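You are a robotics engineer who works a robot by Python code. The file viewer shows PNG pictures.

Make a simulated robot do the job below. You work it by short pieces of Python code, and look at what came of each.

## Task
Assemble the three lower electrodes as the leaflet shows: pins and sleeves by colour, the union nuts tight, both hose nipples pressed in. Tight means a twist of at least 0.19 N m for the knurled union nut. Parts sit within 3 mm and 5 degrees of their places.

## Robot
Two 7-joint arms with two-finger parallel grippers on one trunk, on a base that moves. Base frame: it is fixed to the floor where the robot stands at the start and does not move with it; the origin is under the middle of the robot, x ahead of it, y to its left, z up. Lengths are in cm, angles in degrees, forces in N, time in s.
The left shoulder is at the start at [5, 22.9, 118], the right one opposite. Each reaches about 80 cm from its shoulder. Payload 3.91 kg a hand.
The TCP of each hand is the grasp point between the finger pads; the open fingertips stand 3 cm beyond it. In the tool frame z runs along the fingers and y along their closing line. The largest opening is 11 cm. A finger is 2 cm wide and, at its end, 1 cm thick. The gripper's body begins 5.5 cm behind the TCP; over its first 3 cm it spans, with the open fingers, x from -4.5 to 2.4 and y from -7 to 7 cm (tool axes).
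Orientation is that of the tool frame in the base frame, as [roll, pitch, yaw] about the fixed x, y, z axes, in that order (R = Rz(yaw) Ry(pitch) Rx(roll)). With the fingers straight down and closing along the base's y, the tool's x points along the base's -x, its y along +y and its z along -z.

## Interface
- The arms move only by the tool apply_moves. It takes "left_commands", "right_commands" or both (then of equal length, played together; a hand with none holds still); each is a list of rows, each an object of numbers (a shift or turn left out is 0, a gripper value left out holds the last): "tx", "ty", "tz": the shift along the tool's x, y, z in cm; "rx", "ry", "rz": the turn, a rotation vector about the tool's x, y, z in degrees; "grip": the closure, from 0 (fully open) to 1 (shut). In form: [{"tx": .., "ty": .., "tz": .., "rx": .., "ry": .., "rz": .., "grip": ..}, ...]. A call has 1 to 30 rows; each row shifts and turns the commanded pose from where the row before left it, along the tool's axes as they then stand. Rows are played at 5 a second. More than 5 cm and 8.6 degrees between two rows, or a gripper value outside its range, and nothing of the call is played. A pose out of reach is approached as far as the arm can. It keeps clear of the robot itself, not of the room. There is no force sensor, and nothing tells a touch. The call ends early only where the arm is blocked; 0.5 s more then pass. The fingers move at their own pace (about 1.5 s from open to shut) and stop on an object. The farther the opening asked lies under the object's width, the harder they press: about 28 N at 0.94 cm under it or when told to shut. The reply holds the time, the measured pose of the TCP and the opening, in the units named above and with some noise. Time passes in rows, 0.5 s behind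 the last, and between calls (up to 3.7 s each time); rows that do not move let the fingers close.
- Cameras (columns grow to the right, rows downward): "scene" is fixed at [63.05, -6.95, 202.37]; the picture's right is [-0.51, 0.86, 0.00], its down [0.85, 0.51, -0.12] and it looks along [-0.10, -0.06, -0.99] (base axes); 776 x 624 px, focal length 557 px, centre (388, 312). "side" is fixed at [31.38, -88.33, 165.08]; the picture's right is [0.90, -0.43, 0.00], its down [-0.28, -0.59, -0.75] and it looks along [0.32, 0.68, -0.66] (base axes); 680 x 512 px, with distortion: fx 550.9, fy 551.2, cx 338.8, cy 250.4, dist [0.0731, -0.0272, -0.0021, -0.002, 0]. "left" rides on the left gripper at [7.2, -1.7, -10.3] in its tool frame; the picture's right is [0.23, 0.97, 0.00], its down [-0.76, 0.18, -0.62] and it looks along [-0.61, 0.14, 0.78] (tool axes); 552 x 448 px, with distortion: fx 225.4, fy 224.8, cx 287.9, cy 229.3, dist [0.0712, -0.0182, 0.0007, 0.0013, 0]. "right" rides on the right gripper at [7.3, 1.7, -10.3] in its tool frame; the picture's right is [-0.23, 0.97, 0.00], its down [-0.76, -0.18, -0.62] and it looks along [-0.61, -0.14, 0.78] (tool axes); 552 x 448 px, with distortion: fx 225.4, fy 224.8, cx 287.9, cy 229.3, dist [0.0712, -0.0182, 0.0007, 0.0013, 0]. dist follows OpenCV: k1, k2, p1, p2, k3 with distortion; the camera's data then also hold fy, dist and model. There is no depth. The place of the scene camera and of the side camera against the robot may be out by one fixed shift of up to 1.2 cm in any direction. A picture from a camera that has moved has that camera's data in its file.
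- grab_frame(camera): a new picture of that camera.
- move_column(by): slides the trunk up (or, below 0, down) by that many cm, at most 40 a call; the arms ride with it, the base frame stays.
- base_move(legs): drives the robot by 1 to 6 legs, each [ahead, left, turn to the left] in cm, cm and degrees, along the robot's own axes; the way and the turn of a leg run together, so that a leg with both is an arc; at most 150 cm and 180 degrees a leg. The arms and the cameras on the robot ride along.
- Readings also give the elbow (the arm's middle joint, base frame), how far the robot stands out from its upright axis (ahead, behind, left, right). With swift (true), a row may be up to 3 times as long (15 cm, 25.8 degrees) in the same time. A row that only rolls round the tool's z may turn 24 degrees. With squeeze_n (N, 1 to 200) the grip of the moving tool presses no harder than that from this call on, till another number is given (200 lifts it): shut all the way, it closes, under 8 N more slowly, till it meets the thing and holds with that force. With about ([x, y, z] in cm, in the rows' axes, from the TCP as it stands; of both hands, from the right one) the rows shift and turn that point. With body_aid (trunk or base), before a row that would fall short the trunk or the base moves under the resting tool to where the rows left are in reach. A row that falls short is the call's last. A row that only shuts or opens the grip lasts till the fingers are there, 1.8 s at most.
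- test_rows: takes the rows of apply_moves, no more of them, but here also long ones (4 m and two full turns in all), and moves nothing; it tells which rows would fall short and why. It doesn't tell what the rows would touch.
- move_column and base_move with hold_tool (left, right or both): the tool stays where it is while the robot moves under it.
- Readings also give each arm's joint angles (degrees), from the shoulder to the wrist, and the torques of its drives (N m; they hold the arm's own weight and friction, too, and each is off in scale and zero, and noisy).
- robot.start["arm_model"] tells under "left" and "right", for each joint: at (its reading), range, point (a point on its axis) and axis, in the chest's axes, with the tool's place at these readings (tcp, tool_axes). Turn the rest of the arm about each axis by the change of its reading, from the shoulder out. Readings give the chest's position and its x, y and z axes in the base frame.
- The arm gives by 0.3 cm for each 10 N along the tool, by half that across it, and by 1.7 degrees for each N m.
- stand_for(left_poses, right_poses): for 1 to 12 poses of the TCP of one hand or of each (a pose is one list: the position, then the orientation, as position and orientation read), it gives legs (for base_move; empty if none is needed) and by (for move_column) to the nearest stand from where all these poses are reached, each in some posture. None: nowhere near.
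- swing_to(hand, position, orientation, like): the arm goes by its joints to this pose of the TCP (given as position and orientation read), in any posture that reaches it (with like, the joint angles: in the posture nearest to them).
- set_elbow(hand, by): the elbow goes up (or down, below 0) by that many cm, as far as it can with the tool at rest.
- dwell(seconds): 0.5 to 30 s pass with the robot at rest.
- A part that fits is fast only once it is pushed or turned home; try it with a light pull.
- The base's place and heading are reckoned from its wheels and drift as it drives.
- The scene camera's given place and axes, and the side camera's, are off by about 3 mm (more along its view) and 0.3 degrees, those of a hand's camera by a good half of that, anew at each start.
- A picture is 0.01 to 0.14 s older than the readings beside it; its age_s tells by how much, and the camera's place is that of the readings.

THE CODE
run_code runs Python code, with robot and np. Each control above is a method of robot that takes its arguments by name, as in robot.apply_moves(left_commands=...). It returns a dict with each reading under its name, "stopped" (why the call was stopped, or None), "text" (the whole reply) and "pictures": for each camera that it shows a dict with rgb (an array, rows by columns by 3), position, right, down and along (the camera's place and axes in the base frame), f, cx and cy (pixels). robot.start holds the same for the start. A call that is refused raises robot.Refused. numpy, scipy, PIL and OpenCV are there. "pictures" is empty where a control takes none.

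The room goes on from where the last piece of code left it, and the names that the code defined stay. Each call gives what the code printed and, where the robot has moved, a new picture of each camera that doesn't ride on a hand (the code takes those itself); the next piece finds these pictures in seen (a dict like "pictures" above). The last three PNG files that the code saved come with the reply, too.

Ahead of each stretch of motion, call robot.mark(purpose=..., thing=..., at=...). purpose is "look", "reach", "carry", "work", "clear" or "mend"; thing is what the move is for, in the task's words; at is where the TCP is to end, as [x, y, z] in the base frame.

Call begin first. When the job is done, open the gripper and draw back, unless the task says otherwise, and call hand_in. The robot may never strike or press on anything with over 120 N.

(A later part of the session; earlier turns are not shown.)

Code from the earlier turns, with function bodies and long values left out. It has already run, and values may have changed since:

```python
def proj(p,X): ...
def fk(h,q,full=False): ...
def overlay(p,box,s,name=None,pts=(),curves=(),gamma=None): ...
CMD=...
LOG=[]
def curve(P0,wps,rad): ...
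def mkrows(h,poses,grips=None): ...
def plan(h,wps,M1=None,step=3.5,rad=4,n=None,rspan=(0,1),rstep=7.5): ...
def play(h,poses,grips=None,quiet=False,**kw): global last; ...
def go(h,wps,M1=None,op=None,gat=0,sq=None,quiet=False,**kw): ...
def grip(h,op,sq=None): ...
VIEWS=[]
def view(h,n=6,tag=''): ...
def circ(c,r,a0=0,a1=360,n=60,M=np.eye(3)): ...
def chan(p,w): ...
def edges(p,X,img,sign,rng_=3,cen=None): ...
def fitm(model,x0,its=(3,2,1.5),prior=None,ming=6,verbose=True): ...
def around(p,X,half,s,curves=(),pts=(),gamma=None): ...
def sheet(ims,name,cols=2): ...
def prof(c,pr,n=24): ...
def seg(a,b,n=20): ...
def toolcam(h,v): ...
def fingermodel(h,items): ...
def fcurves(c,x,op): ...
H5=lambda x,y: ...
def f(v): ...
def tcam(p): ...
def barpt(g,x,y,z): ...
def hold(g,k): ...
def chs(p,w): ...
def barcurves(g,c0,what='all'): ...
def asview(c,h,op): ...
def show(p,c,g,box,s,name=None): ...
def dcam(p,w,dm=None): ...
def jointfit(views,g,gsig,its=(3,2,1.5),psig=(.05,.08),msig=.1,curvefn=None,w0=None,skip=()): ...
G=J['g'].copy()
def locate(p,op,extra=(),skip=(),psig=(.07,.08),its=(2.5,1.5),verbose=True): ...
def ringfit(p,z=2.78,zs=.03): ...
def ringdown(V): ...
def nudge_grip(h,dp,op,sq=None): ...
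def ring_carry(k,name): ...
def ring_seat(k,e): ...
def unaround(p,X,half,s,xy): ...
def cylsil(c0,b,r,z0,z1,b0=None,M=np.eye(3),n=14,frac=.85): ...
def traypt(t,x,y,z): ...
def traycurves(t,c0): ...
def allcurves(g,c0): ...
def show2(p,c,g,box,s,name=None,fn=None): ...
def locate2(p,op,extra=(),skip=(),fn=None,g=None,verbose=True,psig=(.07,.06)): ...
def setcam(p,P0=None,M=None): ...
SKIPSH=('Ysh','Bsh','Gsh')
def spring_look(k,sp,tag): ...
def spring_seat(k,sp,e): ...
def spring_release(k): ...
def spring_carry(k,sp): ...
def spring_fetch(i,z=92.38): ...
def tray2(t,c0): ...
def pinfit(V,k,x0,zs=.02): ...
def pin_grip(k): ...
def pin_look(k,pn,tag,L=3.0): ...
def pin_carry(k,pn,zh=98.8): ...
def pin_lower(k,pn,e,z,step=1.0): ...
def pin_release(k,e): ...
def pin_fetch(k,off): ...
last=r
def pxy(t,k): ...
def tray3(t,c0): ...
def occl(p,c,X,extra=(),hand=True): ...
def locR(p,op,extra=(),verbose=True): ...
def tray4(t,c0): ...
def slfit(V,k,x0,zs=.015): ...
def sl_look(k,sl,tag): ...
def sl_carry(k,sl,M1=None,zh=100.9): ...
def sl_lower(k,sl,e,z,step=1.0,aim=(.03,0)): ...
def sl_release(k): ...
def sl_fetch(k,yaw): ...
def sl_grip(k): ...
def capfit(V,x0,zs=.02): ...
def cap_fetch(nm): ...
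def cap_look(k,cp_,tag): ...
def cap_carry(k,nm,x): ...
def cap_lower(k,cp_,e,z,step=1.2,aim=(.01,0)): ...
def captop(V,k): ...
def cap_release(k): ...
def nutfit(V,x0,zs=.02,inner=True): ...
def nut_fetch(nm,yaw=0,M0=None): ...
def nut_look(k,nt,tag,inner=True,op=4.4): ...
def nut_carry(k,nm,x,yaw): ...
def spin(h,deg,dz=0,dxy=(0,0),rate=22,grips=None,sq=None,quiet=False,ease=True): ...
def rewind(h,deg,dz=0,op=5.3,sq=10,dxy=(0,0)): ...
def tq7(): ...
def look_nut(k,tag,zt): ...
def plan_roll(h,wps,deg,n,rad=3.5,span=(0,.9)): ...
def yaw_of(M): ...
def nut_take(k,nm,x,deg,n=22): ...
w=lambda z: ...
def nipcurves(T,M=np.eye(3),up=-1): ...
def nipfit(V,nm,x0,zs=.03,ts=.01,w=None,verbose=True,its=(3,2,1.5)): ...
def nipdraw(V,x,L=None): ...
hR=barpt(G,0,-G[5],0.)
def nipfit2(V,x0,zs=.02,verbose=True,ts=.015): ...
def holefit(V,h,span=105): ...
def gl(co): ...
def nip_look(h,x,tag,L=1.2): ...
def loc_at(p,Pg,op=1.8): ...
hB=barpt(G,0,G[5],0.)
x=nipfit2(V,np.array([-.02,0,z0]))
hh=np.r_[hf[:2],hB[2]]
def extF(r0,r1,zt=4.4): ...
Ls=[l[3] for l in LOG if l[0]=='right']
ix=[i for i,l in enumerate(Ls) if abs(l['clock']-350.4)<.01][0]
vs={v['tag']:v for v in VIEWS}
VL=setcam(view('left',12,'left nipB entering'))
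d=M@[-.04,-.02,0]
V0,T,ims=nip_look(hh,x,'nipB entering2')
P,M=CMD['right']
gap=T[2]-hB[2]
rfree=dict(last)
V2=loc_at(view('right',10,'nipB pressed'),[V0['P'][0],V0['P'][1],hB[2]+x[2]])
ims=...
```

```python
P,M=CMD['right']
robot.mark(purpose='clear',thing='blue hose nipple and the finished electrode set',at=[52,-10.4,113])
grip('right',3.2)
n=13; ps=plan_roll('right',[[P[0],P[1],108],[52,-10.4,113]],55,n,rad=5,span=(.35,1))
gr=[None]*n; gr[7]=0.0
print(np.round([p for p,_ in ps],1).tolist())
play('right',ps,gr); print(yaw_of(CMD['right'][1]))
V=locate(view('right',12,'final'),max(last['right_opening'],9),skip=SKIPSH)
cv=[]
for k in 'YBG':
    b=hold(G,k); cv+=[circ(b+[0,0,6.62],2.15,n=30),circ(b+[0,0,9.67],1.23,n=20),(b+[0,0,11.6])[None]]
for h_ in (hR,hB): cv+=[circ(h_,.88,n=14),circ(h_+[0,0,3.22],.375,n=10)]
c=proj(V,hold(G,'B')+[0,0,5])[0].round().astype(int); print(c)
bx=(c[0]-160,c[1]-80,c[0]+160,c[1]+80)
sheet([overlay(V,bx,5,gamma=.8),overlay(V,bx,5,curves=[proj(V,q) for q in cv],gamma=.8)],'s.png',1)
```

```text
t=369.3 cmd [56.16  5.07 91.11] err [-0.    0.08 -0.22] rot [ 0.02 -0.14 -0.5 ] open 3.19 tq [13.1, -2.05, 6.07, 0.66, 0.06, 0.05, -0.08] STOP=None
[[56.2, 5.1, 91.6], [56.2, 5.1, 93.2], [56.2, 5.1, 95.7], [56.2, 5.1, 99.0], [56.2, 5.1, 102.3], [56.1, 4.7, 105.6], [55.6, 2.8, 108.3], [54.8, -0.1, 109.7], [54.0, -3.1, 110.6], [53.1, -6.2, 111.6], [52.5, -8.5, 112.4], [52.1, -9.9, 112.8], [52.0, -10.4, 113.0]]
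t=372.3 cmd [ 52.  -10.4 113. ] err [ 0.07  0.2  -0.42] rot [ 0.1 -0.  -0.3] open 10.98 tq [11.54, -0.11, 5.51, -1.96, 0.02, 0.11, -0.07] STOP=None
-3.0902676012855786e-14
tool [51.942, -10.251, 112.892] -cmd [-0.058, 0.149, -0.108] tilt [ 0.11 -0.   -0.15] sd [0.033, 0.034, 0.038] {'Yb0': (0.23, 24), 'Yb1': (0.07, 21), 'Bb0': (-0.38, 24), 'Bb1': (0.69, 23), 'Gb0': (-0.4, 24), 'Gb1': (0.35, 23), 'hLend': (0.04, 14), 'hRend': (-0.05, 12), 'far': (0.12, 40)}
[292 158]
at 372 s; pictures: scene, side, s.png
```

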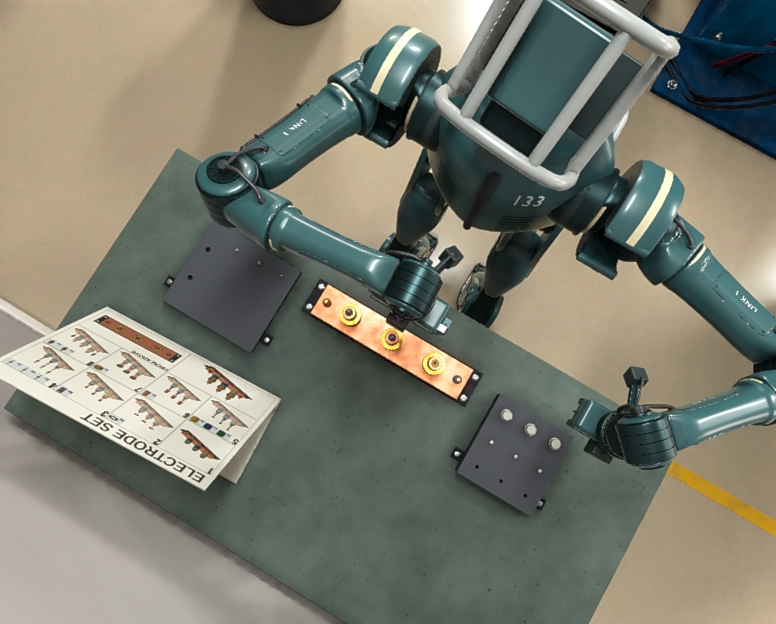

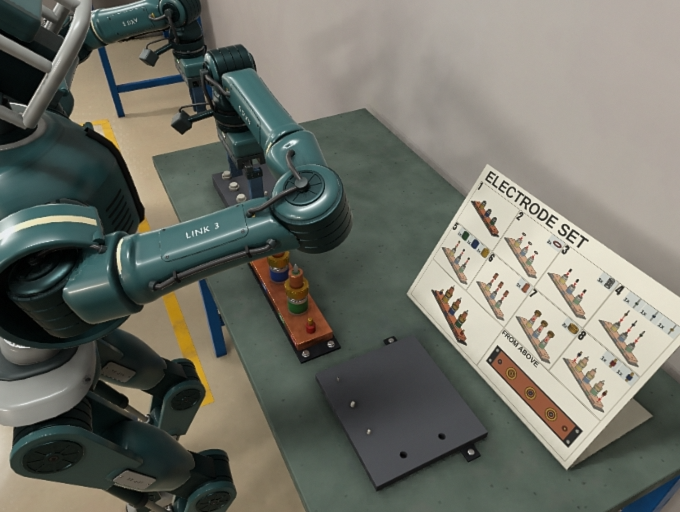

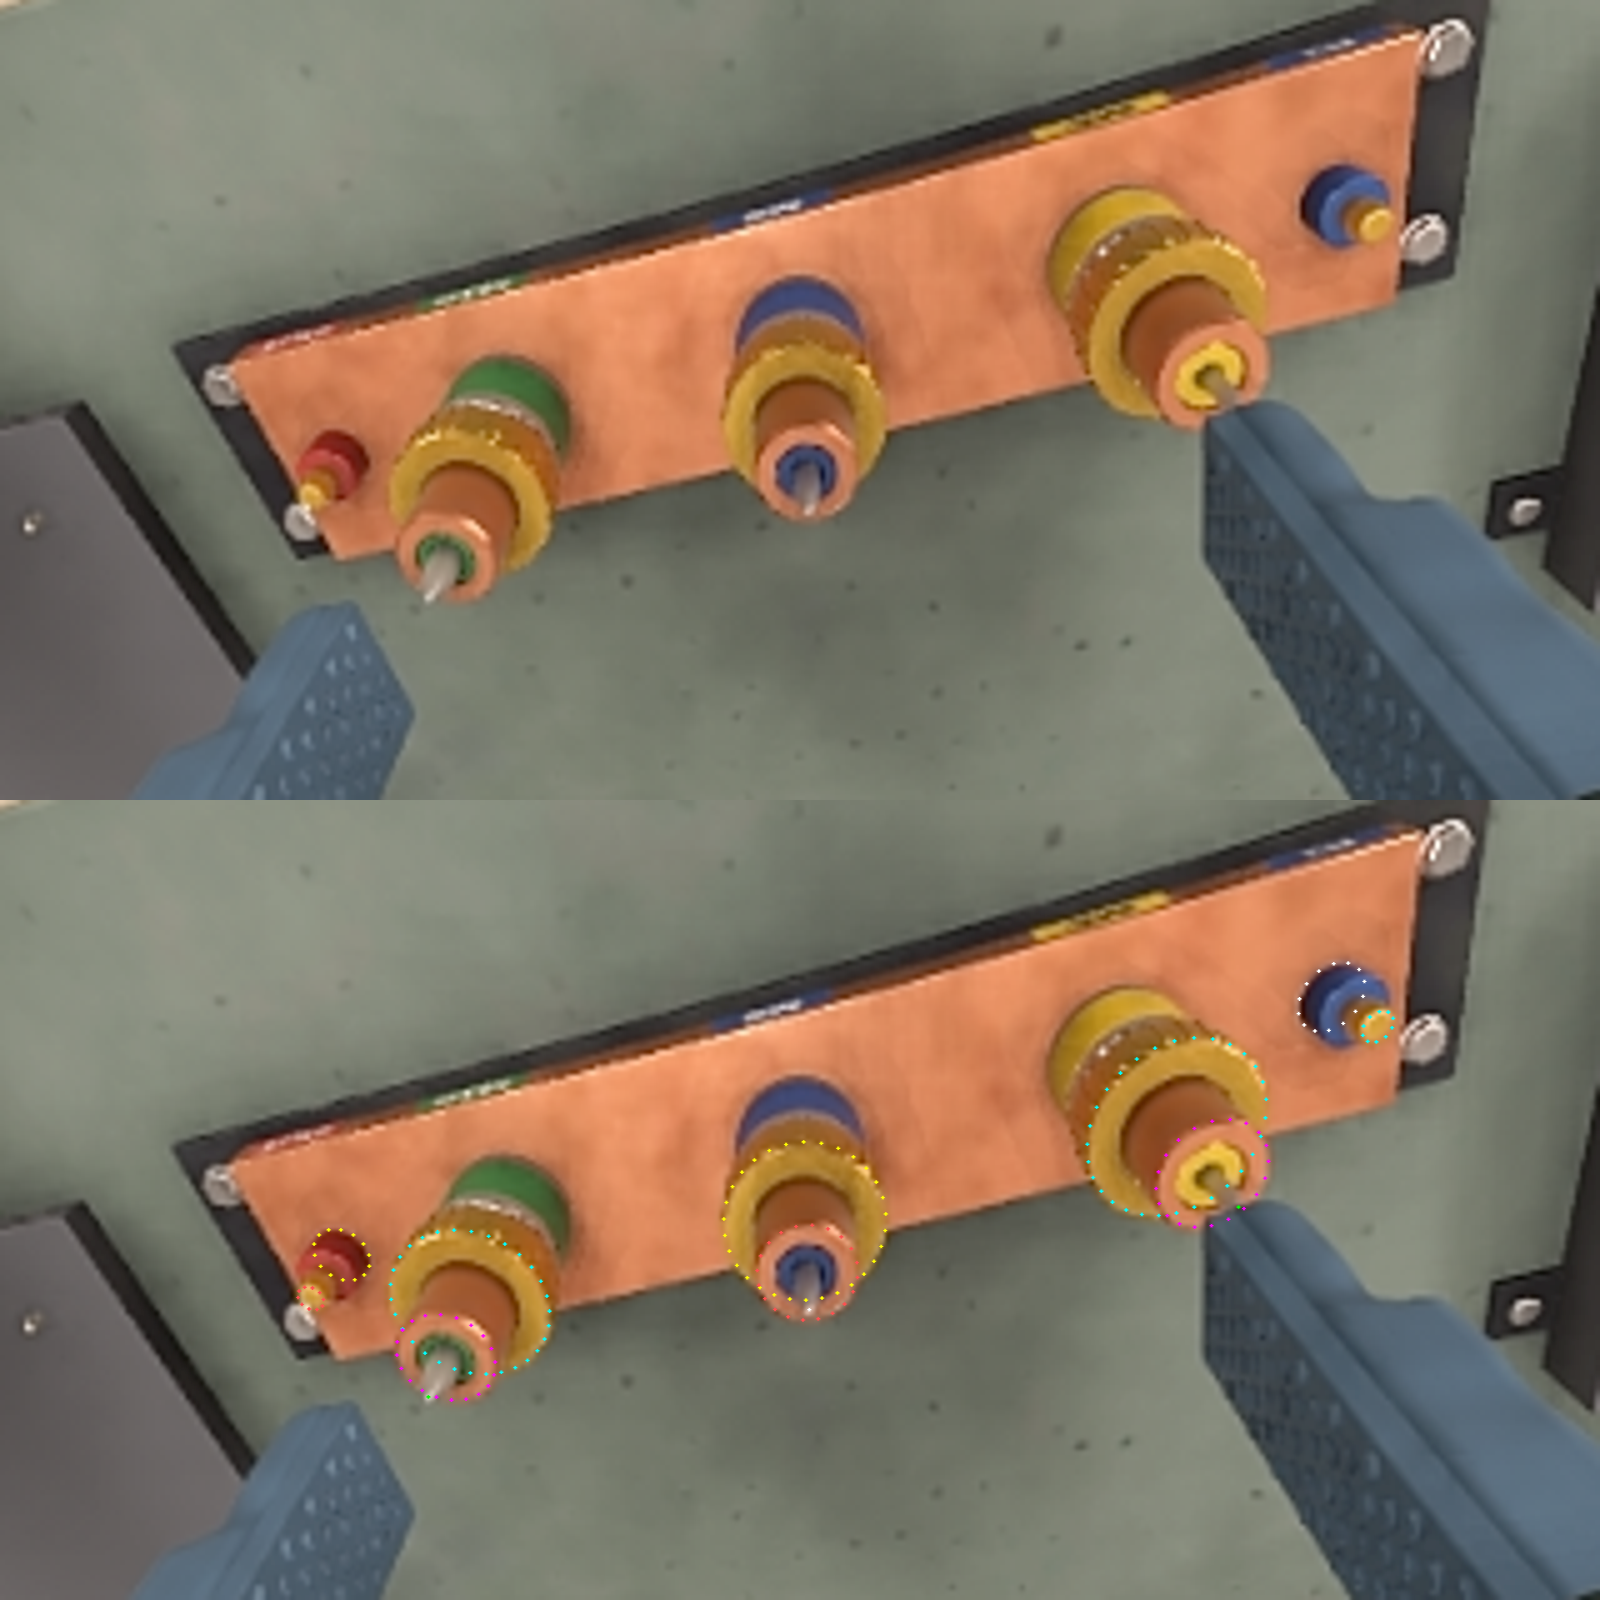

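```python
robot.mark(purpose='clear',thing='hands clear of the finished electrode set',at=[float(v) for v in CMD['left'][0]])
play('left',[tuple(CMD['left'])],[0.0])
print(last['left_opening'],last['right_opening'],last['left_position'],last['right_position'])
```

```text
t=373.6 cmd [ 53.  25. 111.] err [ 0.08 -0.06 -0.23] rot [-0.  0. -0.] open 11.0 tq [5.11, -0.19, 3.69, -1.73, 0.02, 0.02, -0.07] STOP=None
11.0 10.98 [53.08, 24.94, 110.77] [52.07, -10.21, 112.59]
at 374 s; pictures: scene, side
```

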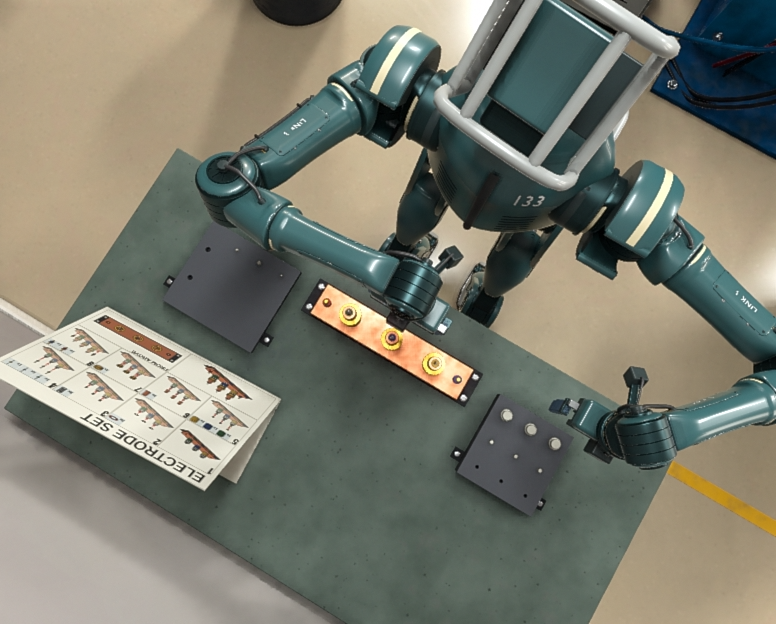

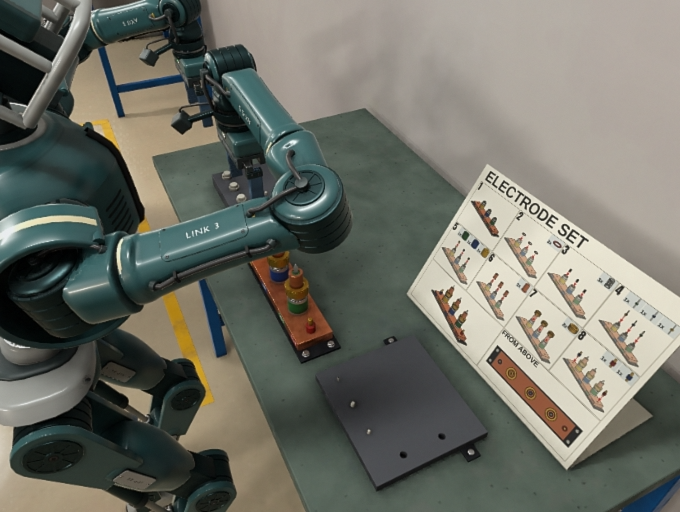

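Request:
hand_in()

```text
Handed in.
```

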